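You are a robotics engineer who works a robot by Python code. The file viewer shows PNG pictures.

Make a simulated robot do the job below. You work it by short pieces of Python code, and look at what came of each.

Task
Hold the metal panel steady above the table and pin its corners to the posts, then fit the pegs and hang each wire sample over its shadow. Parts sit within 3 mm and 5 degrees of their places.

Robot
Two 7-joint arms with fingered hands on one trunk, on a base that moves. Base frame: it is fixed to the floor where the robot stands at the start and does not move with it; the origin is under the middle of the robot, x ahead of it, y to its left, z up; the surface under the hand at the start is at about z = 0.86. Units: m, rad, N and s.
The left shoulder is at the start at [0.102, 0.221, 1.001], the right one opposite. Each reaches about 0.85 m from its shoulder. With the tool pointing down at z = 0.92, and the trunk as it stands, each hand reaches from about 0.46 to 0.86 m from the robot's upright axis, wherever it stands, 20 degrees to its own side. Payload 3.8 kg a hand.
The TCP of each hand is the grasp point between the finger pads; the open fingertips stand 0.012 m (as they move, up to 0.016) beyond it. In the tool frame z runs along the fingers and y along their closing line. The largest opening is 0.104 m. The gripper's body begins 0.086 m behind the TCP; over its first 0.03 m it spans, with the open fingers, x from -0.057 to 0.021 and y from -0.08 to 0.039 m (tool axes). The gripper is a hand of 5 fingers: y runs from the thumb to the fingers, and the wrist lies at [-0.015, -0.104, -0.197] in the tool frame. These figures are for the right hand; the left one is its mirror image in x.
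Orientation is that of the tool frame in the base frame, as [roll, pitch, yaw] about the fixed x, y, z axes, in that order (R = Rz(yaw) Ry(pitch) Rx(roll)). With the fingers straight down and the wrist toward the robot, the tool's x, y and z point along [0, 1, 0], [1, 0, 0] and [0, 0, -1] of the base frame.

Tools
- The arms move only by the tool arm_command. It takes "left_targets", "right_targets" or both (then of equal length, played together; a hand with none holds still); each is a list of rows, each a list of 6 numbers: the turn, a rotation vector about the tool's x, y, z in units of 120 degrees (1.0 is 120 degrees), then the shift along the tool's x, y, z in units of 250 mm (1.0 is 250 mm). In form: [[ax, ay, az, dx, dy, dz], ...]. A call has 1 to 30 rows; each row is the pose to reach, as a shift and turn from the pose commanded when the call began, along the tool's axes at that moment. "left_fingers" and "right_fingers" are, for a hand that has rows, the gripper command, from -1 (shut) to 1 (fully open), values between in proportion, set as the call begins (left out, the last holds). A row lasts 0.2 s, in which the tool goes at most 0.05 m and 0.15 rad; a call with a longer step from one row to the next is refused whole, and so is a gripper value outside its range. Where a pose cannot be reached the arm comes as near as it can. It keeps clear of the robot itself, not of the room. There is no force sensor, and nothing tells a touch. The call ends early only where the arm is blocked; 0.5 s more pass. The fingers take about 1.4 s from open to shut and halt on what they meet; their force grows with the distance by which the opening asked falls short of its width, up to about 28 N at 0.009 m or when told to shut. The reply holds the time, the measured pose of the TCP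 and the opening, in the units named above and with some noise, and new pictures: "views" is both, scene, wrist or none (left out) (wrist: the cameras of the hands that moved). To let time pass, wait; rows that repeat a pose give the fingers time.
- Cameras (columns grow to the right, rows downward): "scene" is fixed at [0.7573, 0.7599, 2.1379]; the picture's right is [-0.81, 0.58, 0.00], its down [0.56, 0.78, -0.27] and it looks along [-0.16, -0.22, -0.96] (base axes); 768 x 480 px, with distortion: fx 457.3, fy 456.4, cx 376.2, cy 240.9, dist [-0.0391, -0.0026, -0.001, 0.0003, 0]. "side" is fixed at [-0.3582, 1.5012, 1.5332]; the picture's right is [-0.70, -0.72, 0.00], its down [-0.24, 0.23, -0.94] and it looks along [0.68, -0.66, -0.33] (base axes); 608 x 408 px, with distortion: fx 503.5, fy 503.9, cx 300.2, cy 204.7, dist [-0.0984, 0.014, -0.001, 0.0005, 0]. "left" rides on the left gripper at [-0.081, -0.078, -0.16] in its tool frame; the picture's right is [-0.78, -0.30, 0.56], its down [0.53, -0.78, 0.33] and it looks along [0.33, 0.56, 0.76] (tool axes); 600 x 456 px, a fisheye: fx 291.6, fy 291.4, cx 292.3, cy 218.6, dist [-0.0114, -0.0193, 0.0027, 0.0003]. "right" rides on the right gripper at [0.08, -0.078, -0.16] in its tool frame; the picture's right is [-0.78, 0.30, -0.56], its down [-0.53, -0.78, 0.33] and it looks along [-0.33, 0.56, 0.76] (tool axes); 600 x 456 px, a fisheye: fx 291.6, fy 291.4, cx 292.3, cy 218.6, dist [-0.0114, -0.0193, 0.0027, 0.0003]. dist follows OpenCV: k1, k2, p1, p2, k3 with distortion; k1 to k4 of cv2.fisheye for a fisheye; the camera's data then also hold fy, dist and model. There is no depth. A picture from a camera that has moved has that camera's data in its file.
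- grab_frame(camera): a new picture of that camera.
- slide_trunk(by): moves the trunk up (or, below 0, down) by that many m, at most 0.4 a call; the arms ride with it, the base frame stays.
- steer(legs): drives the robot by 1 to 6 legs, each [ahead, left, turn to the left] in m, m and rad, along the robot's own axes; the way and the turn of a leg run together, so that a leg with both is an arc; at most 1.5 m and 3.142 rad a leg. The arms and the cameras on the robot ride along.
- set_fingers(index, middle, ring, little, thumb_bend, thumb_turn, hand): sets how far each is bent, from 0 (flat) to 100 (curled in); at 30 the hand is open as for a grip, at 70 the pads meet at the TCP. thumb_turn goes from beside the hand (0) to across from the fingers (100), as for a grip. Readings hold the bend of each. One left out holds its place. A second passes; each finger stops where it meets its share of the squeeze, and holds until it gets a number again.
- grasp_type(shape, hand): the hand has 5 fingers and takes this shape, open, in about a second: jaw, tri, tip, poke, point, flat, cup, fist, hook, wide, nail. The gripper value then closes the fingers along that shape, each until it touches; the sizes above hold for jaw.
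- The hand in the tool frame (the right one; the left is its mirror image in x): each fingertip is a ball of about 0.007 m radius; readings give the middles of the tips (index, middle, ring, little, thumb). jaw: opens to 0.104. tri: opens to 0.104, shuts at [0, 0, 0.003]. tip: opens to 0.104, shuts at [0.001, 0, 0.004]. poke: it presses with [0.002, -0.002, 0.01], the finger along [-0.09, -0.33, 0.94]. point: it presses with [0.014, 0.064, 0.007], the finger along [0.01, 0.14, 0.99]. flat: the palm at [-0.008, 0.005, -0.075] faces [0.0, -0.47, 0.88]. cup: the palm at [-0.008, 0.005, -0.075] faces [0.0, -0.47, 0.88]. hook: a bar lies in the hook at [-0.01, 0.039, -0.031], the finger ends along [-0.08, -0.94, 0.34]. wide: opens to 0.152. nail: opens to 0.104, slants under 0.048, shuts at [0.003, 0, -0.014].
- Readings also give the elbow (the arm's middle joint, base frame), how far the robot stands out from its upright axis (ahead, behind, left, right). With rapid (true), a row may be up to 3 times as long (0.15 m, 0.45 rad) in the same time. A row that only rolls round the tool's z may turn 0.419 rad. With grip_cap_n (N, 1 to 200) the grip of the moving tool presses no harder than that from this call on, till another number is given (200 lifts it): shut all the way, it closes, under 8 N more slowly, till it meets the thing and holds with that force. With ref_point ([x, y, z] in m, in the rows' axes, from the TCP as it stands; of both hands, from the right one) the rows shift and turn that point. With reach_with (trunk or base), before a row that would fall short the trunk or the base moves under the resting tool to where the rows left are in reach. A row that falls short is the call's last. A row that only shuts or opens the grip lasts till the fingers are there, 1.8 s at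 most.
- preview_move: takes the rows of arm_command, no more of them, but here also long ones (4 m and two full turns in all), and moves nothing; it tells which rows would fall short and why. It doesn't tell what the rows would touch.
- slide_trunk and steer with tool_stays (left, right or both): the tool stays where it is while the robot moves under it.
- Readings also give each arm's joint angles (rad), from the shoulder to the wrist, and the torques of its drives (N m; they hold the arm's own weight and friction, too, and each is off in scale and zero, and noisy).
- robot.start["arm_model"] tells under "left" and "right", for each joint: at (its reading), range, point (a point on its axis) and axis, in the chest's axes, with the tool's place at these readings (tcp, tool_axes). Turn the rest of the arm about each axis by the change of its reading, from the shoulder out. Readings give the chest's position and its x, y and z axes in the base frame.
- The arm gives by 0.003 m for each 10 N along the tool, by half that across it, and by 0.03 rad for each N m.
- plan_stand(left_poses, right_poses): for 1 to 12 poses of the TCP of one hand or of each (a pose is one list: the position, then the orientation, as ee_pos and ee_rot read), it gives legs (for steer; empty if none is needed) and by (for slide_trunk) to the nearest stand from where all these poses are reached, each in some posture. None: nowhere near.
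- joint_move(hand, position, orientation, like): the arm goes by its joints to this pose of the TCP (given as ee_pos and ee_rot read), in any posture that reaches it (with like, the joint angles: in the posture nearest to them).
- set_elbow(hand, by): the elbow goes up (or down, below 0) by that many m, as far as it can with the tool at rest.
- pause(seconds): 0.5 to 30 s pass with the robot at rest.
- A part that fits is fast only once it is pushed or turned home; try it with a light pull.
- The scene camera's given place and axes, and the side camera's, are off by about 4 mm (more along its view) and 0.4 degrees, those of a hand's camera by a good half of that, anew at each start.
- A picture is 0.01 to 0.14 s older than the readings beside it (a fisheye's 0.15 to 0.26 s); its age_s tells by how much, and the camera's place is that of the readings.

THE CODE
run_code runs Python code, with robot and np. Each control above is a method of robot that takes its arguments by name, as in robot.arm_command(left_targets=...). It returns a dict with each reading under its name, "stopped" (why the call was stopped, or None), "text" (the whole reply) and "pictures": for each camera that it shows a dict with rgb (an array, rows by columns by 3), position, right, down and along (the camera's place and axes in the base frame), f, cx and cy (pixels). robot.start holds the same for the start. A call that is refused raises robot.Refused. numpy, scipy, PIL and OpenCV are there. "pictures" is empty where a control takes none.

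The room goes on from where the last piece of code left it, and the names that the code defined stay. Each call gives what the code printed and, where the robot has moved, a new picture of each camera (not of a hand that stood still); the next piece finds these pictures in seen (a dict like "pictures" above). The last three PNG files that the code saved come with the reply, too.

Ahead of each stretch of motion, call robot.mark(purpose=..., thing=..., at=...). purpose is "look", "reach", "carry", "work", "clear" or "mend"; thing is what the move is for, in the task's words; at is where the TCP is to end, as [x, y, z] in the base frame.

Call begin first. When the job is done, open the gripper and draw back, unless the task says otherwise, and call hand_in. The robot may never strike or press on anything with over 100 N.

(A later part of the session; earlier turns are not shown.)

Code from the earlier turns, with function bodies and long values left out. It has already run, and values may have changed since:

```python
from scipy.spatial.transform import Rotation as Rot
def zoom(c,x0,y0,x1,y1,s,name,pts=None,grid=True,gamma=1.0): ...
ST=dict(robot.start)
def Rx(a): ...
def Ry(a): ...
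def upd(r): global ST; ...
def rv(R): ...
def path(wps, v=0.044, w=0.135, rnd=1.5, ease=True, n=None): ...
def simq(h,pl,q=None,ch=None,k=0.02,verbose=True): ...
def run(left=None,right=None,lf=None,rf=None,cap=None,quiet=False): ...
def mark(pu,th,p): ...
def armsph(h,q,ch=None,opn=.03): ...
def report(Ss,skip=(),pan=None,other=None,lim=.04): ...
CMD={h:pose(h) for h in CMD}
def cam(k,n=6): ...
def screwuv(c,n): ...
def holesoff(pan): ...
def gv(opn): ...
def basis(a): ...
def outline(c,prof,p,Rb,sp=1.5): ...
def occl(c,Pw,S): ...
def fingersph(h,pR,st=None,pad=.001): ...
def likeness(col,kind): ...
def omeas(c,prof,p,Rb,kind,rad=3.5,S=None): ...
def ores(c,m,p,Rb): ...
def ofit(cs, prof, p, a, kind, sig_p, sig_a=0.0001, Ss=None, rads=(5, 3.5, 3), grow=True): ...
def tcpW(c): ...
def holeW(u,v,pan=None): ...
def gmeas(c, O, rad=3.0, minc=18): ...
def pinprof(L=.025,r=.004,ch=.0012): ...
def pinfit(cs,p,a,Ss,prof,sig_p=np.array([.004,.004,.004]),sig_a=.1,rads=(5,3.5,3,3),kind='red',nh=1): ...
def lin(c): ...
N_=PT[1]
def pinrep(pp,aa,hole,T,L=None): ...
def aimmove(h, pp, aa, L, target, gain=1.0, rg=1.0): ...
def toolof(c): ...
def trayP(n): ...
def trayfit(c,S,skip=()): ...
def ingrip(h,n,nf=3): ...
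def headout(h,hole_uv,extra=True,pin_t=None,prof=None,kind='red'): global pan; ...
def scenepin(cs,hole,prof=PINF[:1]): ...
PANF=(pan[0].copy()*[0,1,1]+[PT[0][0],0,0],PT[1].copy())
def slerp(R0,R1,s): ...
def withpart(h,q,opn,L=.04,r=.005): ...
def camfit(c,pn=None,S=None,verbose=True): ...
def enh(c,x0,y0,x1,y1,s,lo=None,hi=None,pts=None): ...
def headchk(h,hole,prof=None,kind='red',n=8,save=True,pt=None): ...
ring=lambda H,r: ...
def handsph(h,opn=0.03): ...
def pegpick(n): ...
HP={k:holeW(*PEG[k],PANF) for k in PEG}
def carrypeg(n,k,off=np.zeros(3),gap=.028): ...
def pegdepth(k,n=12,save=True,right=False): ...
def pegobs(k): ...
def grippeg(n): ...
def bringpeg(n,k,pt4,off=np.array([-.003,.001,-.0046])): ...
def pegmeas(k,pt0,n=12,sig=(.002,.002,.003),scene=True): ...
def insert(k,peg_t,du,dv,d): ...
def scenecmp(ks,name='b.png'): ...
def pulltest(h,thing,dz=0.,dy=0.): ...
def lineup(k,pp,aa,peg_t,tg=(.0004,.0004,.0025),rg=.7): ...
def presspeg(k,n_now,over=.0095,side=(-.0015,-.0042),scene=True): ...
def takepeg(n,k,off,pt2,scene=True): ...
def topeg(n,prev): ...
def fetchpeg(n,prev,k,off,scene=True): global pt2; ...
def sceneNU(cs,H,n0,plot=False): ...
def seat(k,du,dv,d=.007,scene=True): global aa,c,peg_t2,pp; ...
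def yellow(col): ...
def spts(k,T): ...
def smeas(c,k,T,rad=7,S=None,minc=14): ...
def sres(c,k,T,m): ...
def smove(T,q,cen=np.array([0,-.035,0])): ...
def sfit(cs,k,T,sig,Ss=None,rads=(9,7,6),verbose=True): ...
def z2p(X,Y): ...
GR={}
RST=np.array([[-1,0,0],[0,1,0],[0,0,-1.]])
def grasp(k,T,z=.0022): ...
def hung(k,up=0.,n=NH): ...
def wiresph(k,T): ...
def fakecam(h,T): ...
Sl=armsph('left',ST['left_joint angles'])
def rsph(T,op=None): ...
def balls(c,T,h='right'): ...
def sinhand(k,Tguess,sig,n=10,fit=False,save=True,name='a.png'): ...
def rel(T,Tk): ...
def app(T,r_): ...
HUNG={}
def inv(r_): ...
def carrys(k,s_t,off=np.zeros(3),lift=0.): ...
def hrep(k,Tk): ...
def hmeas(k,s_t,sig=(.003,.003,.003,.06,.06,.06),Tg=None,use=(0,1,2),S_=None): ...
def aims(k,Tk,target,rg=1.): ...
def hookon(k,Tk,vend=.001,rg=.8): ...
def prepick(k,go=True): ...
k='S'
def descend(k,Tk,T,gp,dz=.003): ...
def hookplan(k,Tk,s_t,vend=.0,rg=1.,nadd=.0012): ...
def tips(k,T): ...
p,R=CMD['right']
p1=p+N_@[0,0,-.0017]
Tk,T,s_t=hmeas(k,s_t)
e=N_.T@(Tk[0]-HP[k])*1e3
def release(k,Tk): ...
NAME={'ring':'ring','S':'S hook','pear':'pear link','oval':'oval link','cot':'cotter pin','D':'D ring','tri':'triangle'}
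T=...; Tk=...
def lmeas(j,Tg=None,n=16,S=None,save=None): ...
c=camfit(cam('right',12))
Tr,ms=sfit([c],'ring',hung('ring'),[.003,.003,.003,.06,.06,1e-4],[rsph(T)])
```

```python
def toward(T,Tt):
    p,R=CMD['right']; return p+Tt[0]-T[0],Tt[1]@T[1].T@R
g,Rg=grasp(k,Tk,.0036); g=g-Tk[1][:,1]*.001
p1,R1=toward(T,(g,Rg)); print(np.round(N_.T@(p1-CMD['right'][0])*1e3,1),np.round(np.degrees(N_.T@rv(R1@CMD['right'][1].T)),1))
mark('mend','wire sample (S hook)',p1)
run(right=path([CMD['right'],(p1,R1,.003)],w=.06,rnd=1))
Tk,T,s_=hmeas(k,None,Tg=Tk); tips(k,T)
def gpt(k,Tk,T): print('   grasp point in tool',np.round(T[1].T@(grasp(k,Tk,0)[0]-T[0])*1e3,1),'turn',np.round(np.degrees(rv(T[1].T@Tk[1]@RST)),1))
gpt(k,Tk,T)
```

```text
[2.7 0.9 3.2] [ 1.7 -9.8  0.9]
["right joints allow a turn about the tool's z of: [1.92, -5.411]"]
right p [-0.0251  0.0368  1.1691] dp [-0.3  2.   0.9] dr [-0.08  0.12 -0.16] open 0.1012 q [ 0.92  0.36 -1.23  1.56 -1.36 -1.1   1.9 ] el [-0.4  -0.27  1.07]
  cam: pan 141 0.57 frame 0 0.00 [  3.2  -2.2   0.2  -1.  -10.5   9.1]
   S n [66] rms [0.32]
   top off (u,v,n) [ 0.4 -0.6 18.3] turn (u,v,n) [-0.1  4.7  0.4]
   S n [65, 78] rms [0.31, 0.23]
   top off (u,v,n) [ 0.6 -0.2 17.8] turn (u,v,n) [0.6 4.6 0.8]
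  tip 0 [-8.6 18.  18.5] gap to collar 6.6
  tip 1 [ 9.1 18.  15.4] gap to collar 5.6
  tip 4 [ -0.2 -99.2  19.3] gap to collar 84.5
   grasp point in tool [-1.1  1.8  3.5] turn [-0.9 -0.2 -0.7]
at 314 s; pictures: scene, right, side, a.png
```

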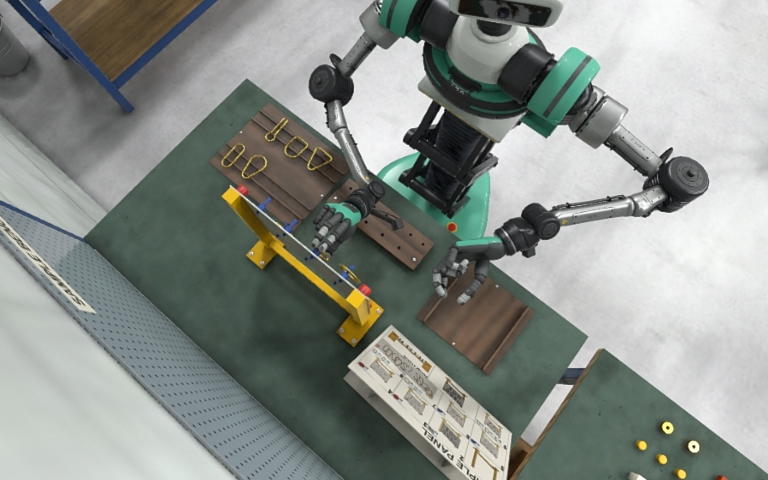

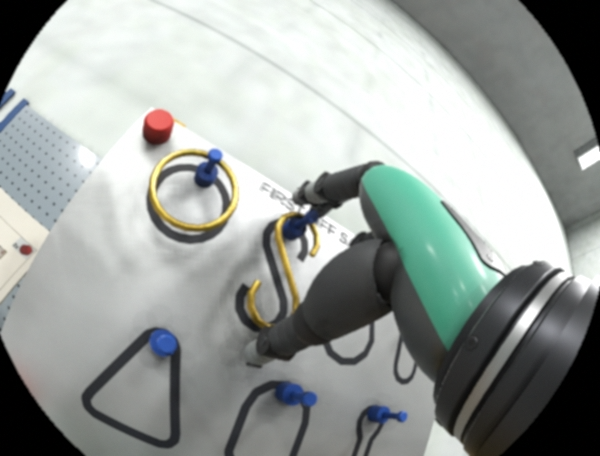

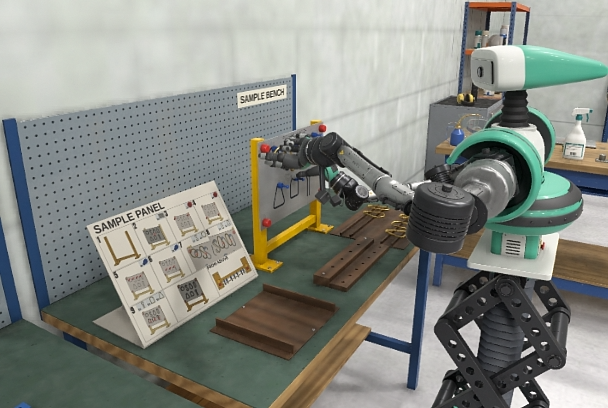

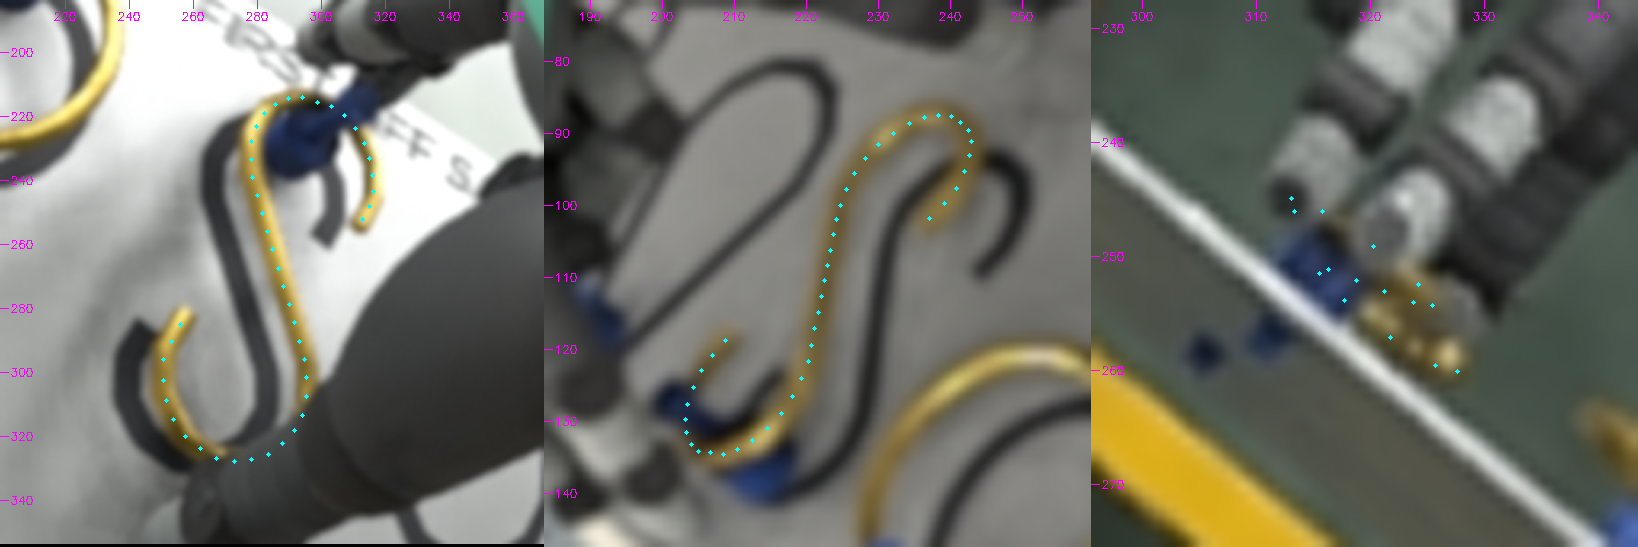

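```python
run(right=[CMD['right']],rf=-1,cap=3)
Tk,T,s_t=hmeas(k,None,Tg=Tk); tips(k,T); gpt(k,Tk,T); print(ST['right_fingertips'])
```

```text
["right joints allow a turn about the tool's z of: [1.92, -5.411]"]
right p [-0.0252  0.0366  1.169 ] dp [-0.5  1.8  0.8] dr [-0.08  0.12  0.01] open 0.0746 q [ 0.92  0.36 -1.23  1.56 -1.36 -1.1   1.9 ] el [-0.4  -0.27  1.07]
  cam: pan 136 0.60 frame 0 0.00 [ 0.6 -2.4  0.8 -0.4  1.9  0.4]
   S n [61] rms [0.29]
   top off (u,v,n) [ 0.5 -1.  18.2] turn (u,v,n) [ 7.  11.2  1.7]
   S n [61, 63] rms [0.31, 0.27]
   top off (u,v,n) [ 0.8 -0.6 17.3] turn (u,v,n) [ 6.9 10.9  1.6]
  tip 0 [-9.2 10.3 18. ] gap to collar 1.3
  tip 1 [ 9.2 13.  15.9] gap to collar 1.9
  tip 4 [ -0.2 -76.9  17.5] gap to collar 62.1
   grasp point in tool [-1.5  1.   8. ] turn [-6.9  6.8 -1.5]
[[0.0091, 0.0497, 0.0034], [-0.0094, 0.0523, 0.0041], [-0.0247, -0.0064, -0.0552], [-0.0362, -0.0077, -0.062], [0.0006, -0.0375, 0.0034]]
at 315 s; pictures: scene, right, side, a.png
```

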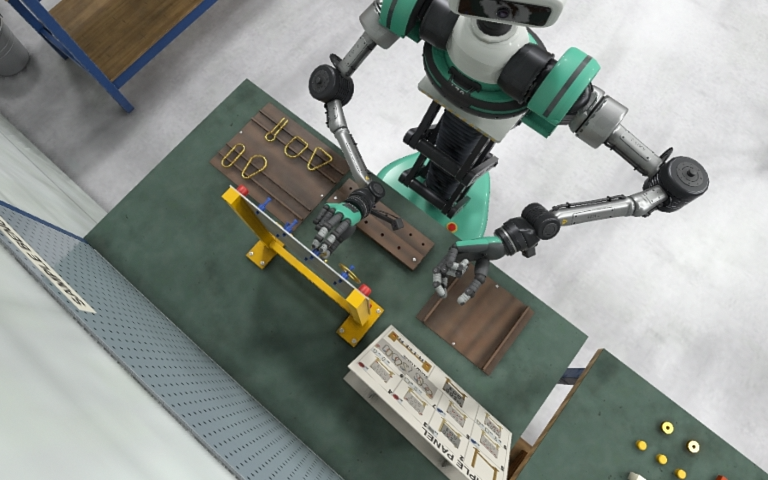

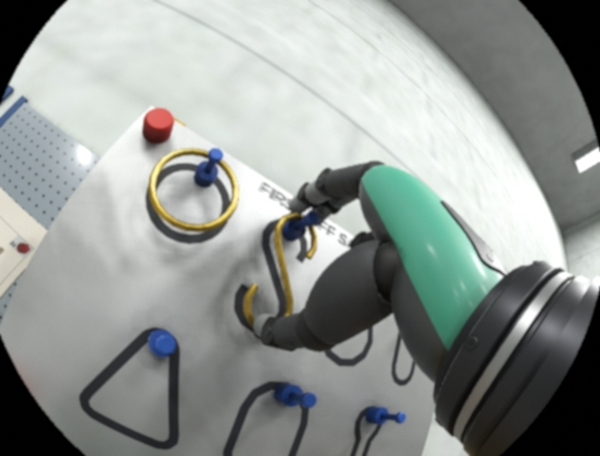

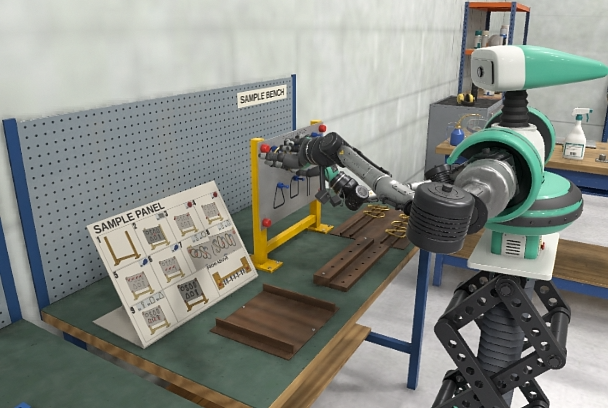

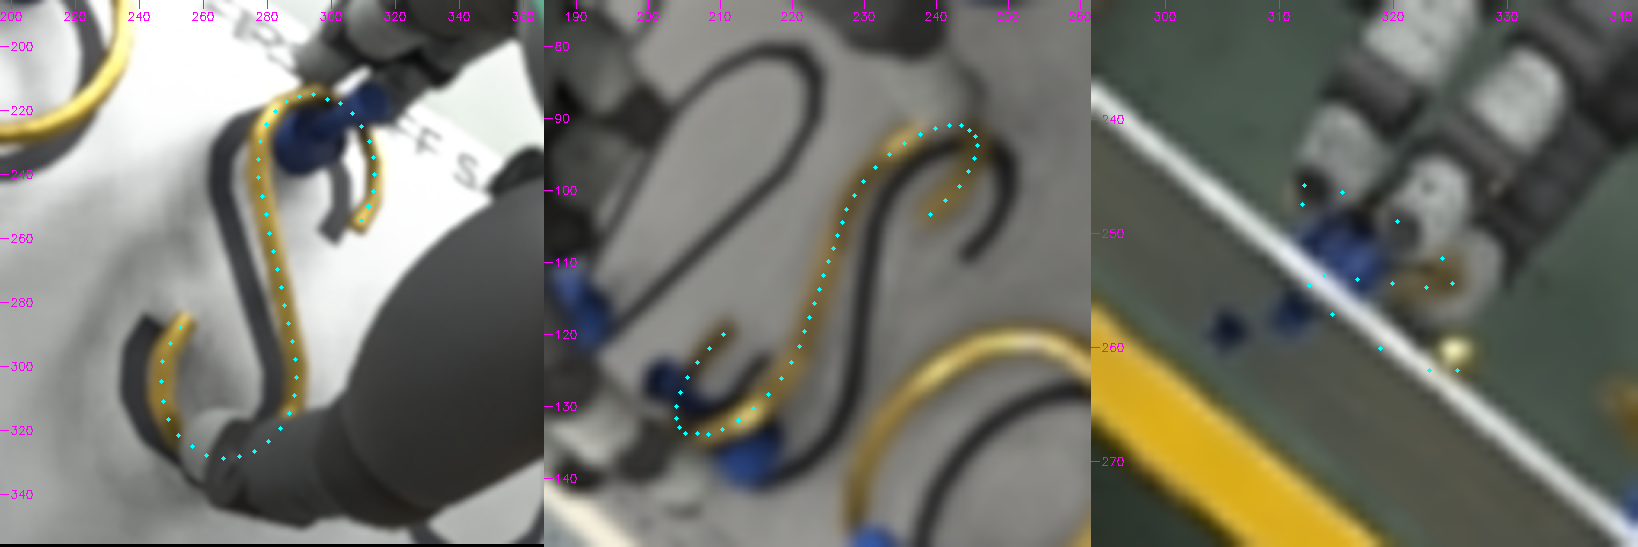

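```python
run(right=[CMD['right']],rf=gv(.100))
upd(robot.pause(seconds=1.0))
Tk,T,s_=hmeas(k,None,Tg=(Tk[0],N_@Ry(6))); tips(k,T); gpt(k,Tk,T); print(ST['right_fingertips'])
Tk,T,s_=hmeas(k,None,Tg=Tk)
```

```text
["right joints allow a turn about the tool's z of: [1.92, -5.411]"]
right p [-0.0253  0.0368  1.1692] dp [-0.5  2.   1. ] dr [-0.02  0.07  0.07] open 0.0975 q [ 0.92  0.36 -1.23  1.56 -1.36 -1.1   1.9 ] el [-0.4  -0.27  1.07]
  cam: pan 140 0.59 frame 0 0.00 [ 0.6 -2.5  0.9 -0.5  1.9  0.2]
   S n [64] rms [0.22]
   top off (u,v,n) [ 0.6 -1.  18.3] turn (u,v,n) [ 0.6 13.2  0.6]
   S n [64, 75] rms [0.23, 0.23]
   top off (u,v,n) [ 0.8 -0.7 17.8] turn (u,v,n) [ 1.  13.1  0.9]
  tip 0 [-9.4 17.9 17.5] gap to collar 6.4
  tip 1 [ 8.6 18.6 14.8] gap to collar 5.8
  tip 4 [  0.6 -96.3  19.4] gap to collar 81.6
   grasp point in tool [-1.1  0.6  3.5] turn [-1.1  9.1 -0.7]
[[0.0092, 0.0573, 0.0036], [-0.0089, 0.0579, 0.0051], [-0.0247, -0.0064, -0.0552], [-0.0362, -0.0077, -0.062], [0.0001, -0.0569, 0.0013]]
  cam: pan 140 0.59 frame 0 0.00 [ 0.6 -2.5  0.9 -0.6  1.9  0.2]
   S n [64] rms [0.22]
   top off (u,v,n) [ 0.6 -1.  18.2] turn (u,v,n) [ 0.6 13.2  0.7]
   S n [64, 75] rms [0.23, 0.23]
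   top off (u,v,n) [ 0.8 -0.7 17.8] turn (u,v,n) [ 1.  13.1  0.9]
at 317 s; pictures: scene, right, side, a.png
```

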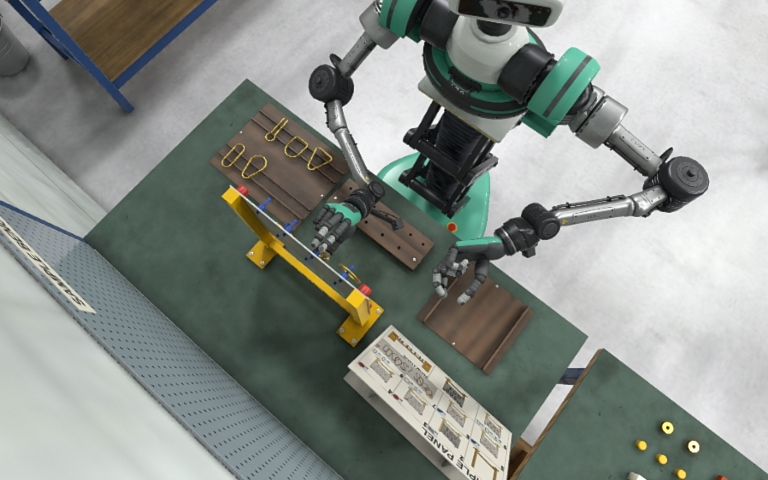

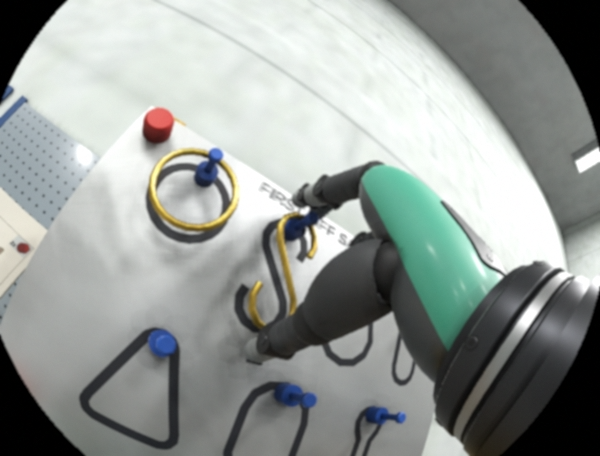

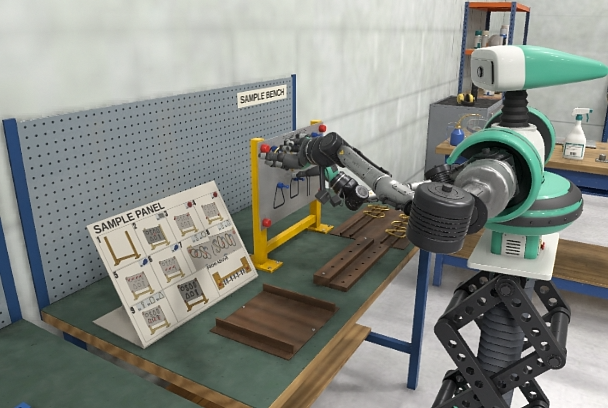

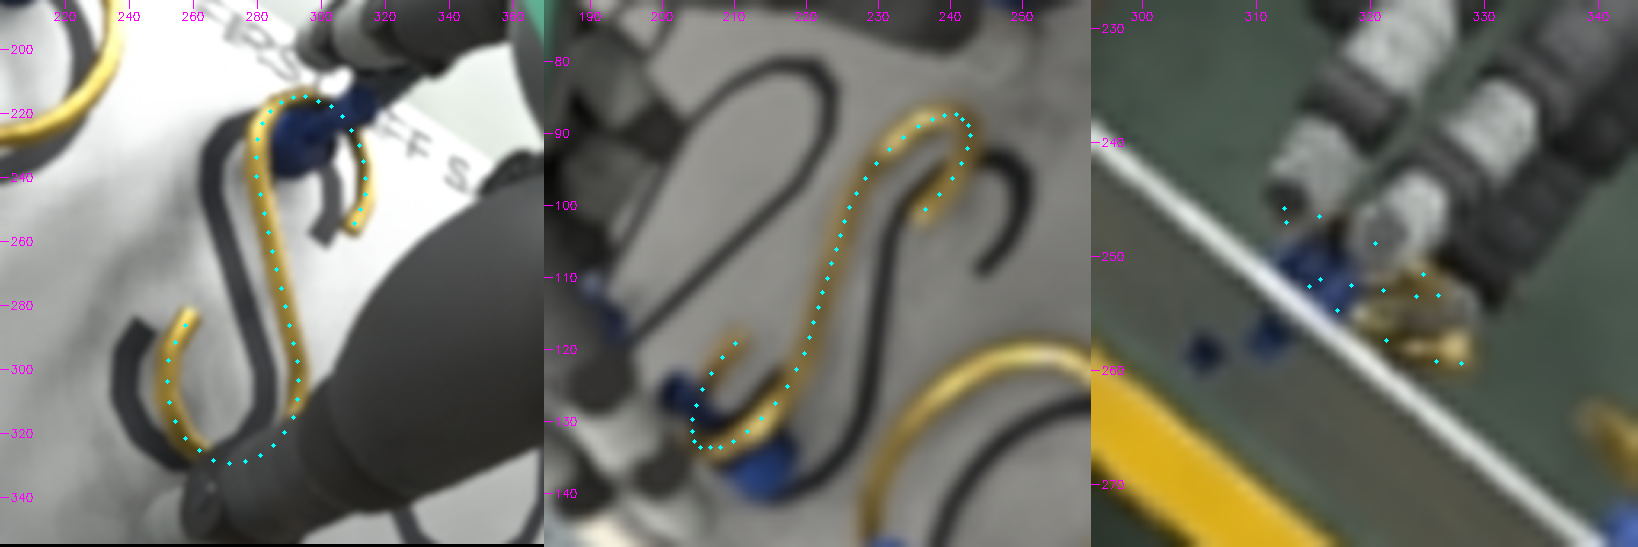

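```python
g,Rg=grasp(k,Tk,.0012); g=g-Tk[1][:,1]*.0005; Rg=Rg@Rx(-1.1)
p1,R1=toward(T,(g,Rg)); print(np.round(N_.T@(p1-CMD['right'][0])*1e3,1),np.round(np.degrees(N_.T@rv(R1@CMD['right'][1].T)),1))
mark('mend','wire sample (S hook)',p1)
run(right=path([CMD['right'],(p1,R1,.003)],w=.06,rnd=1))
def ends(k,Tk,T):
    a=T[1].T@(Tk[0]+Tk[1]@[0,GR[k][0]+GR[k][1]/2-.0025,0]-T[0]); b=T[1].T@(Tk[0]+Tk[1]@[0,GR[k][0]-GR[k][1]/2+.0025,0]-T[0])
    print('   top wire in tool',np.round(a*1e3,1),'bottom',np.round(b*1e3,1))
Tk,T,s_=hmeas(k,None,Tg=Tk); Tk,T,s_=hmeas(k,None,Tg=Tk); tips(k,T); gpt(k,Tk,T); ends(k,Tk,T)
```

```text
[ 1.2  0.1 -2.4] [2.2 9.1 0.4]
["right joints allow a turn about the tool's z of: [2.443, -2.443]"]
right p [-0.0219  0.0342  1.1678] dp [ 0.5  0.6 -0.5] dr [-0.05  0.02 -0.02] open 0.0976 q [ 0.96  0.44 -1.26  1.54 -1.46 -1.01  2.13] el [-0.4  -0.29  1.08]
  cam: pan 119 0.45 frame 0 0.00 [ 0.2 -2.7  1.5 -3.3  3.  -0.2]
   S n [65] rms [0.3]
   top off (u,v,n) [ 0.9 -0.7 18. ] turn (u,v,n) [ 0.4 13.1  0.3]
   S n [65, 75] rms [0.3, 0.26]
   top off (u,v,n) [ 0.9 -0.6 17.7] turn (u,v,n) [ 0.6 13.2  0.4]
  cam: pan 118 0.45 frame 0 0.00 [ 0.2 -2.7  1.5 -3.2  3.  -0.2]
   S n [65] rms [0.3]
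   top off (u,v,n) [ 0.9 -0.7 18. ] turn (u,v,n) [ 0.4 13.1  0.3]
   S n [65, 75] rms [0.3, 0.26]
   top off (u,v,n) [ 0.9 -0.5 17.7] turn (u,v,n) [ 0.6 13.2  0.4]
  tip 0 [-7.6 18.3 18.7] gap to collar 6.5
  tip 1 [ 9.8 19.2 13.2] gap to collar 6.6
  tip 4 [  2.7 -95.7  14.3] gap to collar 80.8
   grasp point in tool [1.3 0.3 0.9] turn [1.6 0.3 0.5]
   top wire in tool [ 1.  41.8  2. ] bottom [  1.7 -41.2  -0.3]
at 318 s; pictures: scene, right, side, a.png
```

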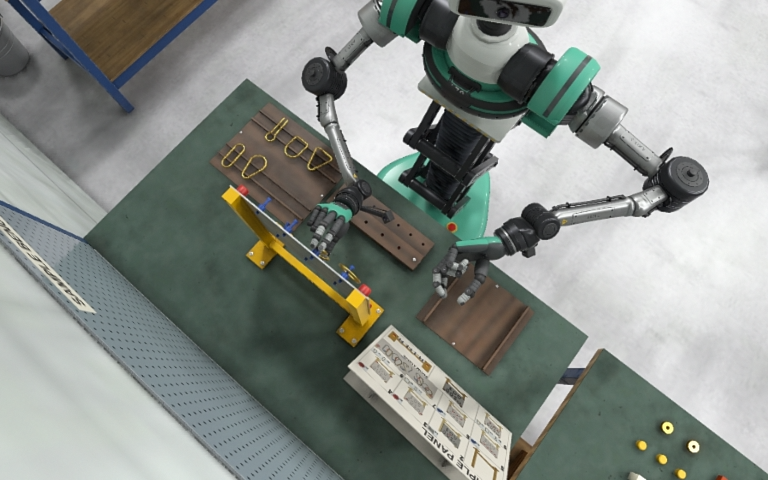

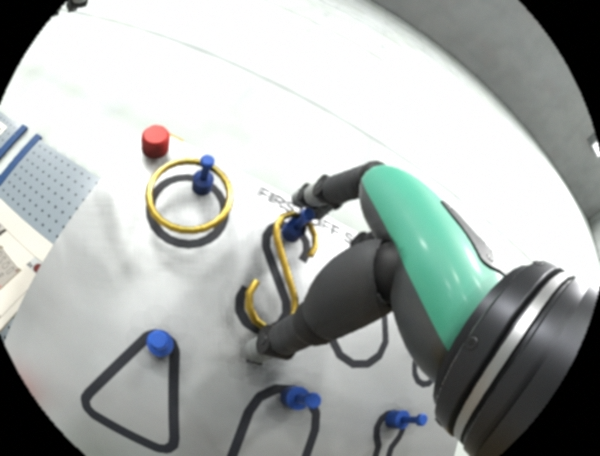

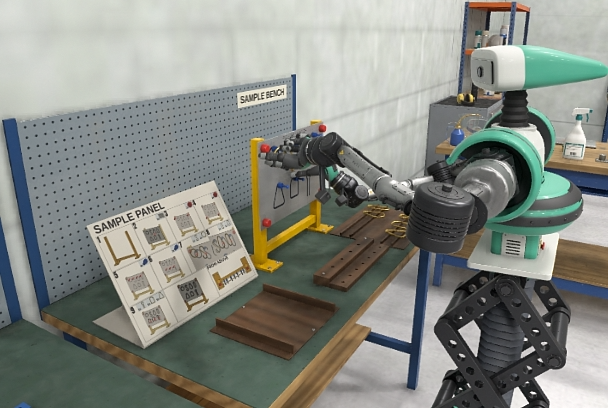

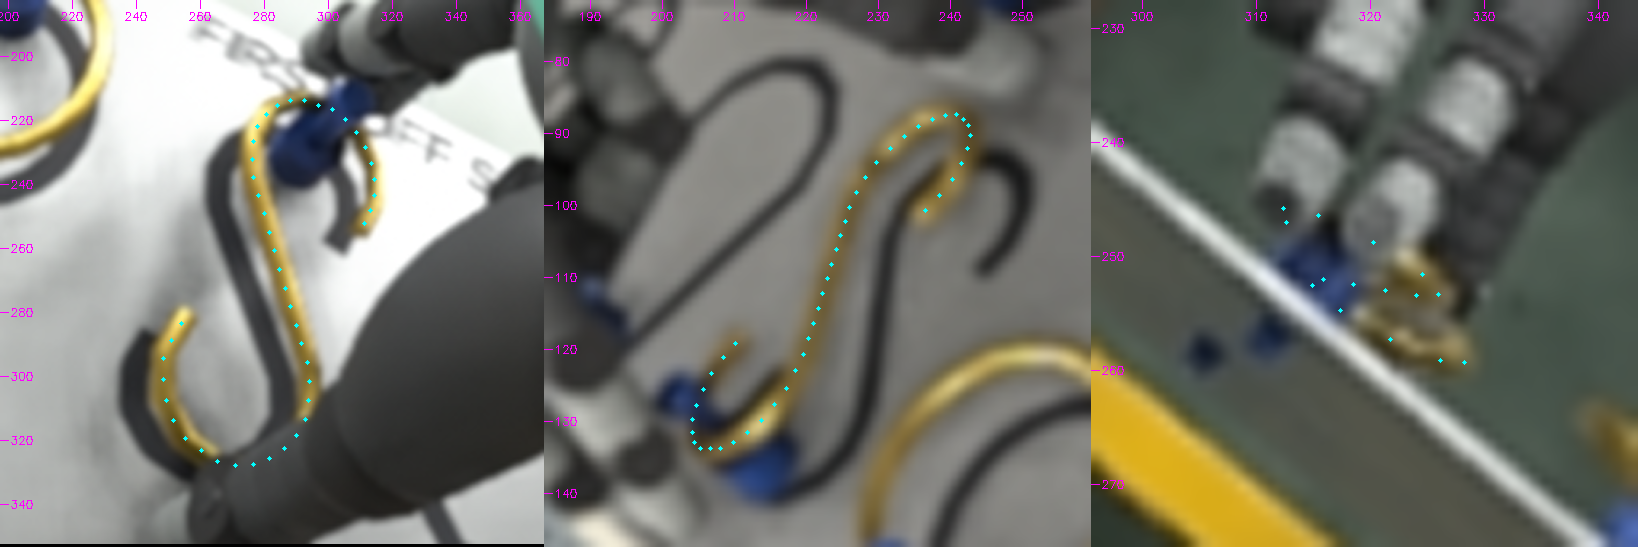

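```python
run(right=[CMD['right']],rf=-1,cap=3)
Tk,T,s_t=hmeas(k,None,Tg=Tk); tips(k,T); gpt(k,Tk,T); ends(k,Tk,T); print(ST['right_fingertips'])
```

```text
["right joints allow a turn about the tool's z of: [2.443, -2.443]"]
right p [-0.0222  0.034   1.168 ] dp [ 0.2  0.4 -0.3] dr [-0.03 -0.04  0.04] open 0.0876 q [ 0.96  0.44 -1.26  1.54 -1.46 -1.01  2.13] el [-0.4  -0.29  1.08]
  cam: pan 120 0.63 frame 0 0.00 [ 0.5 -1.9  1.1 -1.3 -0.3  2.6]
   S n [77] rms [0.4]
   top off (u,v,n) [ 0.9 -1.1 17. ] turn (u,v,n) [ -0.1  17.  -10.7]
   S n [80, 62] rms [0.41, 0.23]
   top off (u,v,n) [ 1. -1. 17.] turn (u,v,n) [  0.7  17.5 -10.5]
  tip 0 [-7.6 14.9 18. ] gap to collar 3.6
  tip 1 [10.  10.  13.5] gap to collar -0.7
  tip 4 [  1.4 -84.6  11.9] gap to collar 69.6
   grasp point in tool [8.3 0.8 2.3] turn [ 0.2  4.1 11.3]
   top wire in tool [ 0.1 41.5  2.8] bottom [ 16.4 -39.9   1.9]
[[0.0091, 0.0542, 0.0043], [-0.009, 0.049, 0.0045], [-0.0252, -0.0069, -0.0584], [-0.0361, -0.0081, -0.0652], [0.0006, -0.0455, 0.0045]]
at 320 s; pictures: scene, right, side, a.png
```

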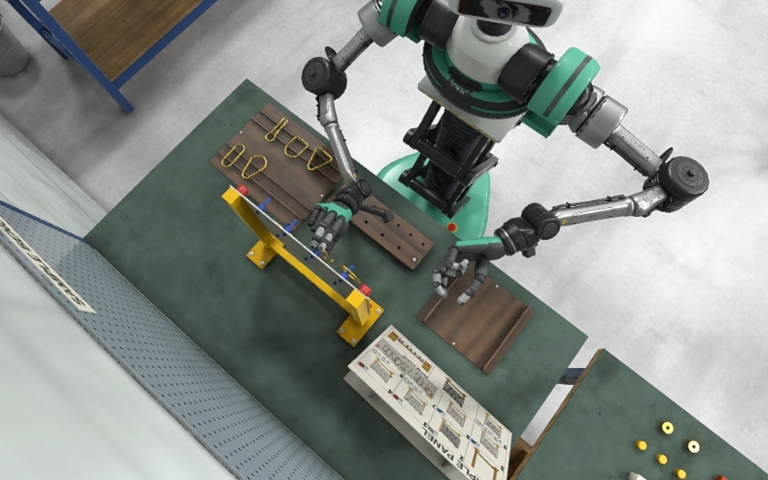

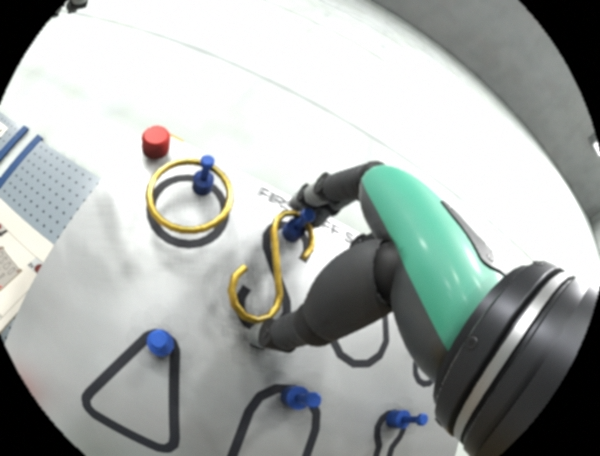

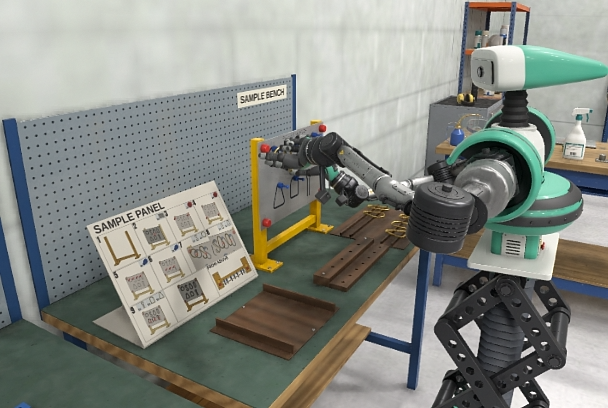

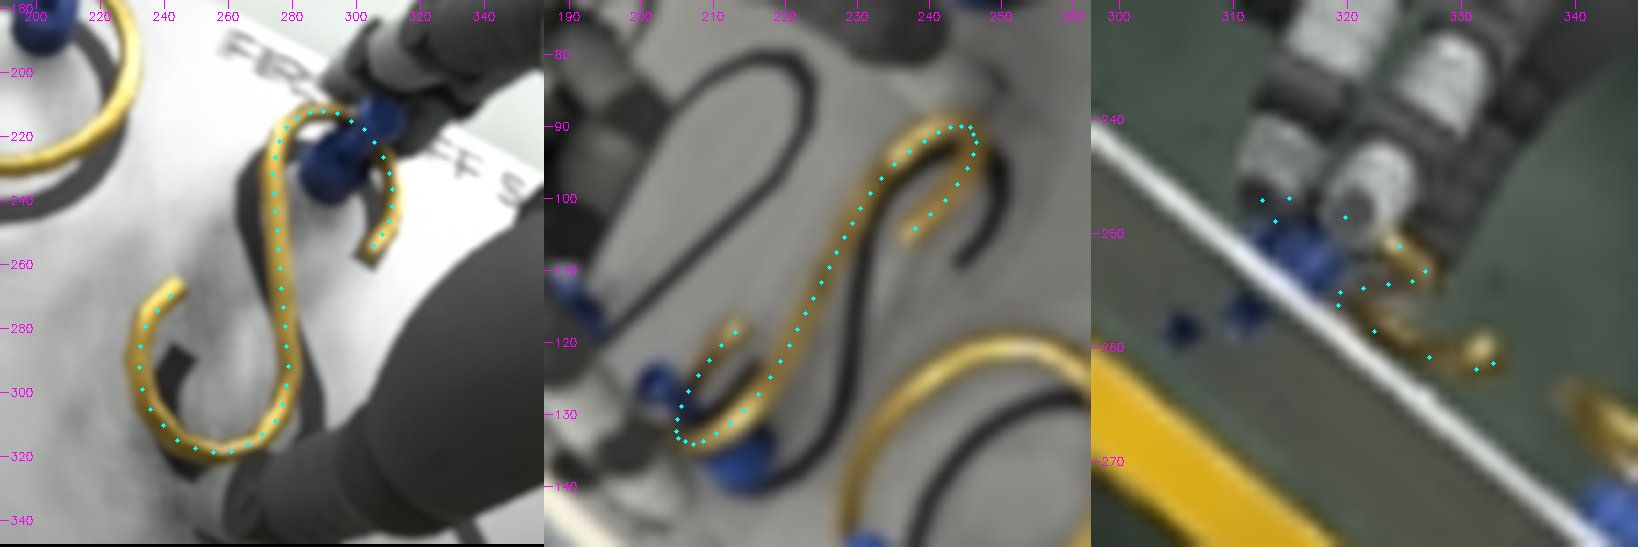

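```python
F=[]
for i in range(3):
    upd(robot.pause(seconds=0.5)); F.append(ST['right_fingertips']); print(ST['right_opening'],np.round(np.array(F[-1])[[0,1,4]]*1e3,1).tolist())
Tk,T,s_t=hmeas(k,None,Tg=Tk); tips(k,T); ends(k,Tk,T)
def gaps(k,Tk,T,F=None):
    F=np.array(ST['right_fingertips']) if F is None else F; P=spts(k,Tk)
    print('   tip-wire gaps',[round(float(np.linalg.norm(P-(T[0]+T[1]@F[i]),axis=1).min()*1e3-9.5),1) for i in (0,1,4)])
gaps(k,Tk,T,np.mean(F,0))
c=cam('right',12); zoom(c,240,170,360,260,10,'b.png',balls(c,toolof(c)))
```

```text
0.0873 [[8.8, 52.7, 4.6], [-8.8, 48.5, 4.1], [0.6, -45.5, 4.5]]
0.0873 [[8.8, 52.7, 4.6], [-8.8, 48.5, 4.1], [0.6, -45.5, 4.5]]
0.0873 [[8.8, 52.7, 4.6], [-8.8, 48.5, 4.1], [0.6, -45.5, 4.5]]
  cam: pan 126 0.60 frame 0 0.00 [-0.5 -1.5  0.6 -0.7  1.3  2.7]
   S n [80] rms [0.38]
   top off (u,v,n) [ 0.8 -1.3 17.4] turn (u,v,n) [  0.   13.2 -15.3]
   S n [80, 68] rms [0.39, 0.31]
   top off (u,v,n) [ 0.9 -1.2 17.2] turn (u,v,n) [  0.5  13.8 -15.2]
  tip 0 [-7.3 13.8 17.7] gap to collar 2.5
  tip 1 [ 9.9  9.9 14. ] gap to collar -0.7
  tip 4 [  1.3 -84.2  12. ] gap to collar 69.2
   top wire in tool [-0.  40.9  2.6] bottom [ 22.8 -39.    2.7]
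   tip-wire gaps [0.6, -0.7, 3.0]
at 338 s; pictures: scene, side, a.png, b.png
```

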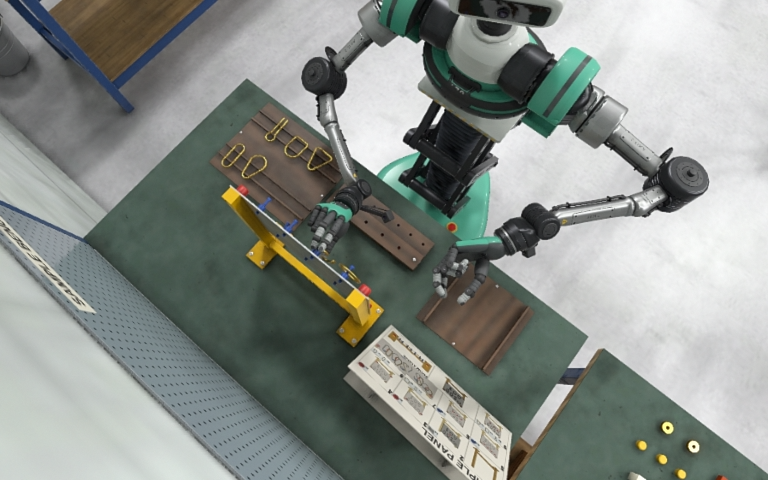

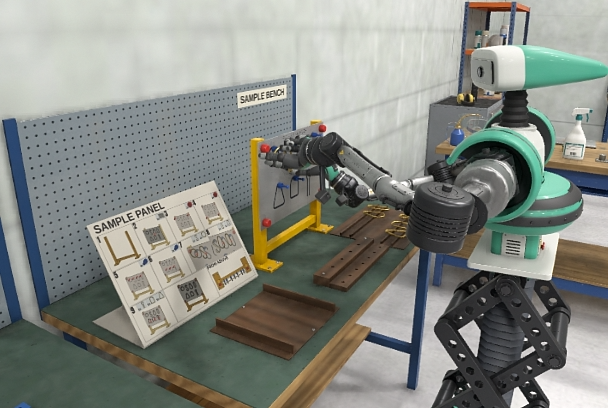

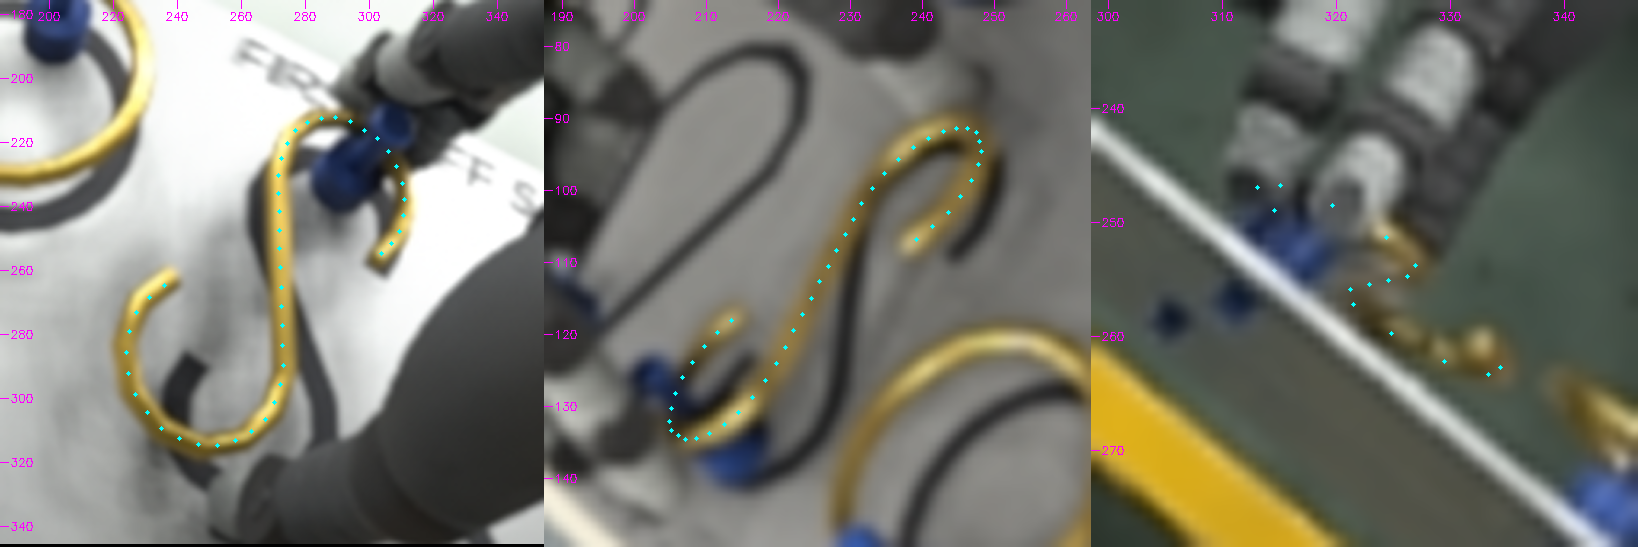

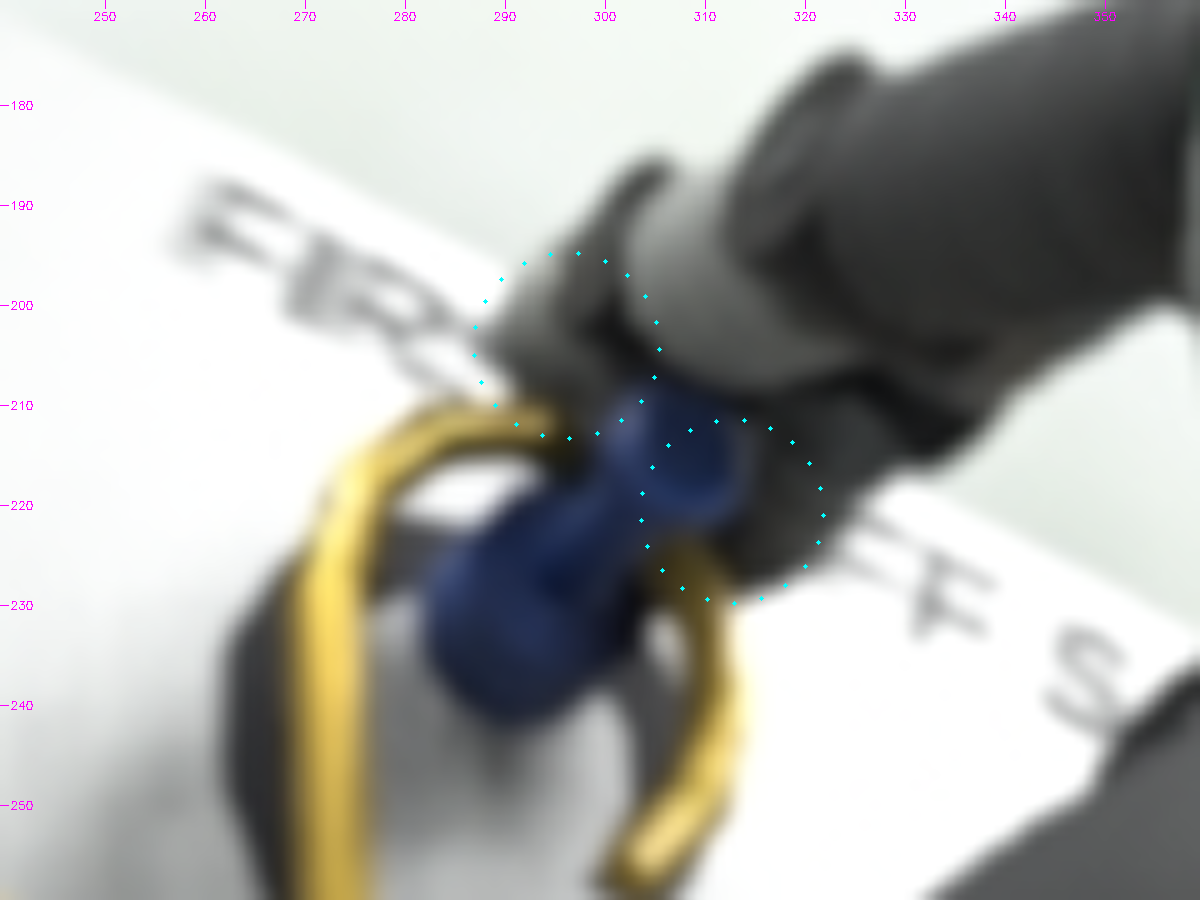

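```python
p1,R1=aims(k,Tk,HP[k]+N_@[.0007,-.0008,.0212])
print(np.round(N_.T@(p1-CMD['right'][0])*1e3,1))
# rotate about the peg contact along the way
p0,R0=CMD['right']; c0=Tk[0]; c1=HP[k]+N_@[.0007,-.0008,.0212]; dr=rv(R1@R0.T)
pl=[]
for s in (1-np.cos(np.arange(1,11)/10*np.pi))/2:
    dR=Rot.from_rotvec(dr*s).as_matrix(); pl.append((c0+(c1-c0)*s+dR@(p0-c0),dR@R0))
o=simq('right',pl,verbose=False); print(o[:,12].min(),o[:,7].max())
report([armsph('right',q[:7],opn=.087) for q in o],pan=PANF,other=np.vstack([Sl]+[wiresph(j,HUNG[j]) for j in HUNG]),lim=.03)
mark('mend','wire sample (S hook)',p1)
run(right=pl)
Tk,T,s_t=hmeas(k,s_t); Tk,T,s_t=hmeas(k,s_t); tips(k,T); ends(k,Tk,T); gaps(k,Tk,T)
```

```text
[8.9 2.5 6.2]
0.8321400236634169 3.83729181037434e-08
clear: {'peg_Sk': (-2, 0), 'peg_S': (0, 0), 'panel': (9, 0), 'peg_D': (16, 6), 'peg_Dk': (18, 8), 'peg_peark': (27, 0)}
["right joints allow a turn about the tool's z of: [2.269, -5.236]"]
right p [-0.0287  0.0243  1.1704] dp [-0.1 -0.4 -0.3] dr [ 0.25 -0.26 -0.01] open 0.0768 q [ 0.94  0.45 -1.24  1.64 -1.33 -1.01  1.64] el [-0.4  -0.3   1.08]
  cam: pan 164 0.58 frame 0 0.00 [ 0.3 -1.2  2.1 -0.2  1.1  2.3]
   S n [77] rms [0.41]
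   top off (u,v,n) [ 1.  -0.3 16.5] turn (u,v,n) [  0.1 -18.9  -6.6]
   S n [80, 69] rms [0.46, 0.23]
   top off (u,v,n) [ 0.7 -1.3 18. ] turn (u,v,n) [ -1.  -19.3  -6.8]
  cam: pan 156 0.54 frame 0 0.00 [ 0.3 -1.   2.  -0.1  1.1  2.4]
   S n [78] rms [0.45]
   top off (u,v,n) [ 1.  -0.5 16.7] turn (u,v,n) [  0.6 -18.9  -6.5]
   S n [80, 70] rms [0.53, 0.22]
   top off (u,v,n) [ 0.7 -1.5 18.1] turn (u,v,n) [ -0.7 -19.   -6.7]
  tip 0 [-9.8  7.7 20.7] gap to collar 2.8
  tip 1 [ 8.7  9.4 20.9] gap to collar 3.1
  tip 4 [ 24.6 -79.9  21.7] gap to collar 69.2
   top wire in tool [ 0.2 40.6  6.8] bottom [ 31.9 -36.1   7. ]
   tip-wire gaps [-1.4, -1.9, 10.0]
at 343 s; pictures: scene, right, side, a.png
```

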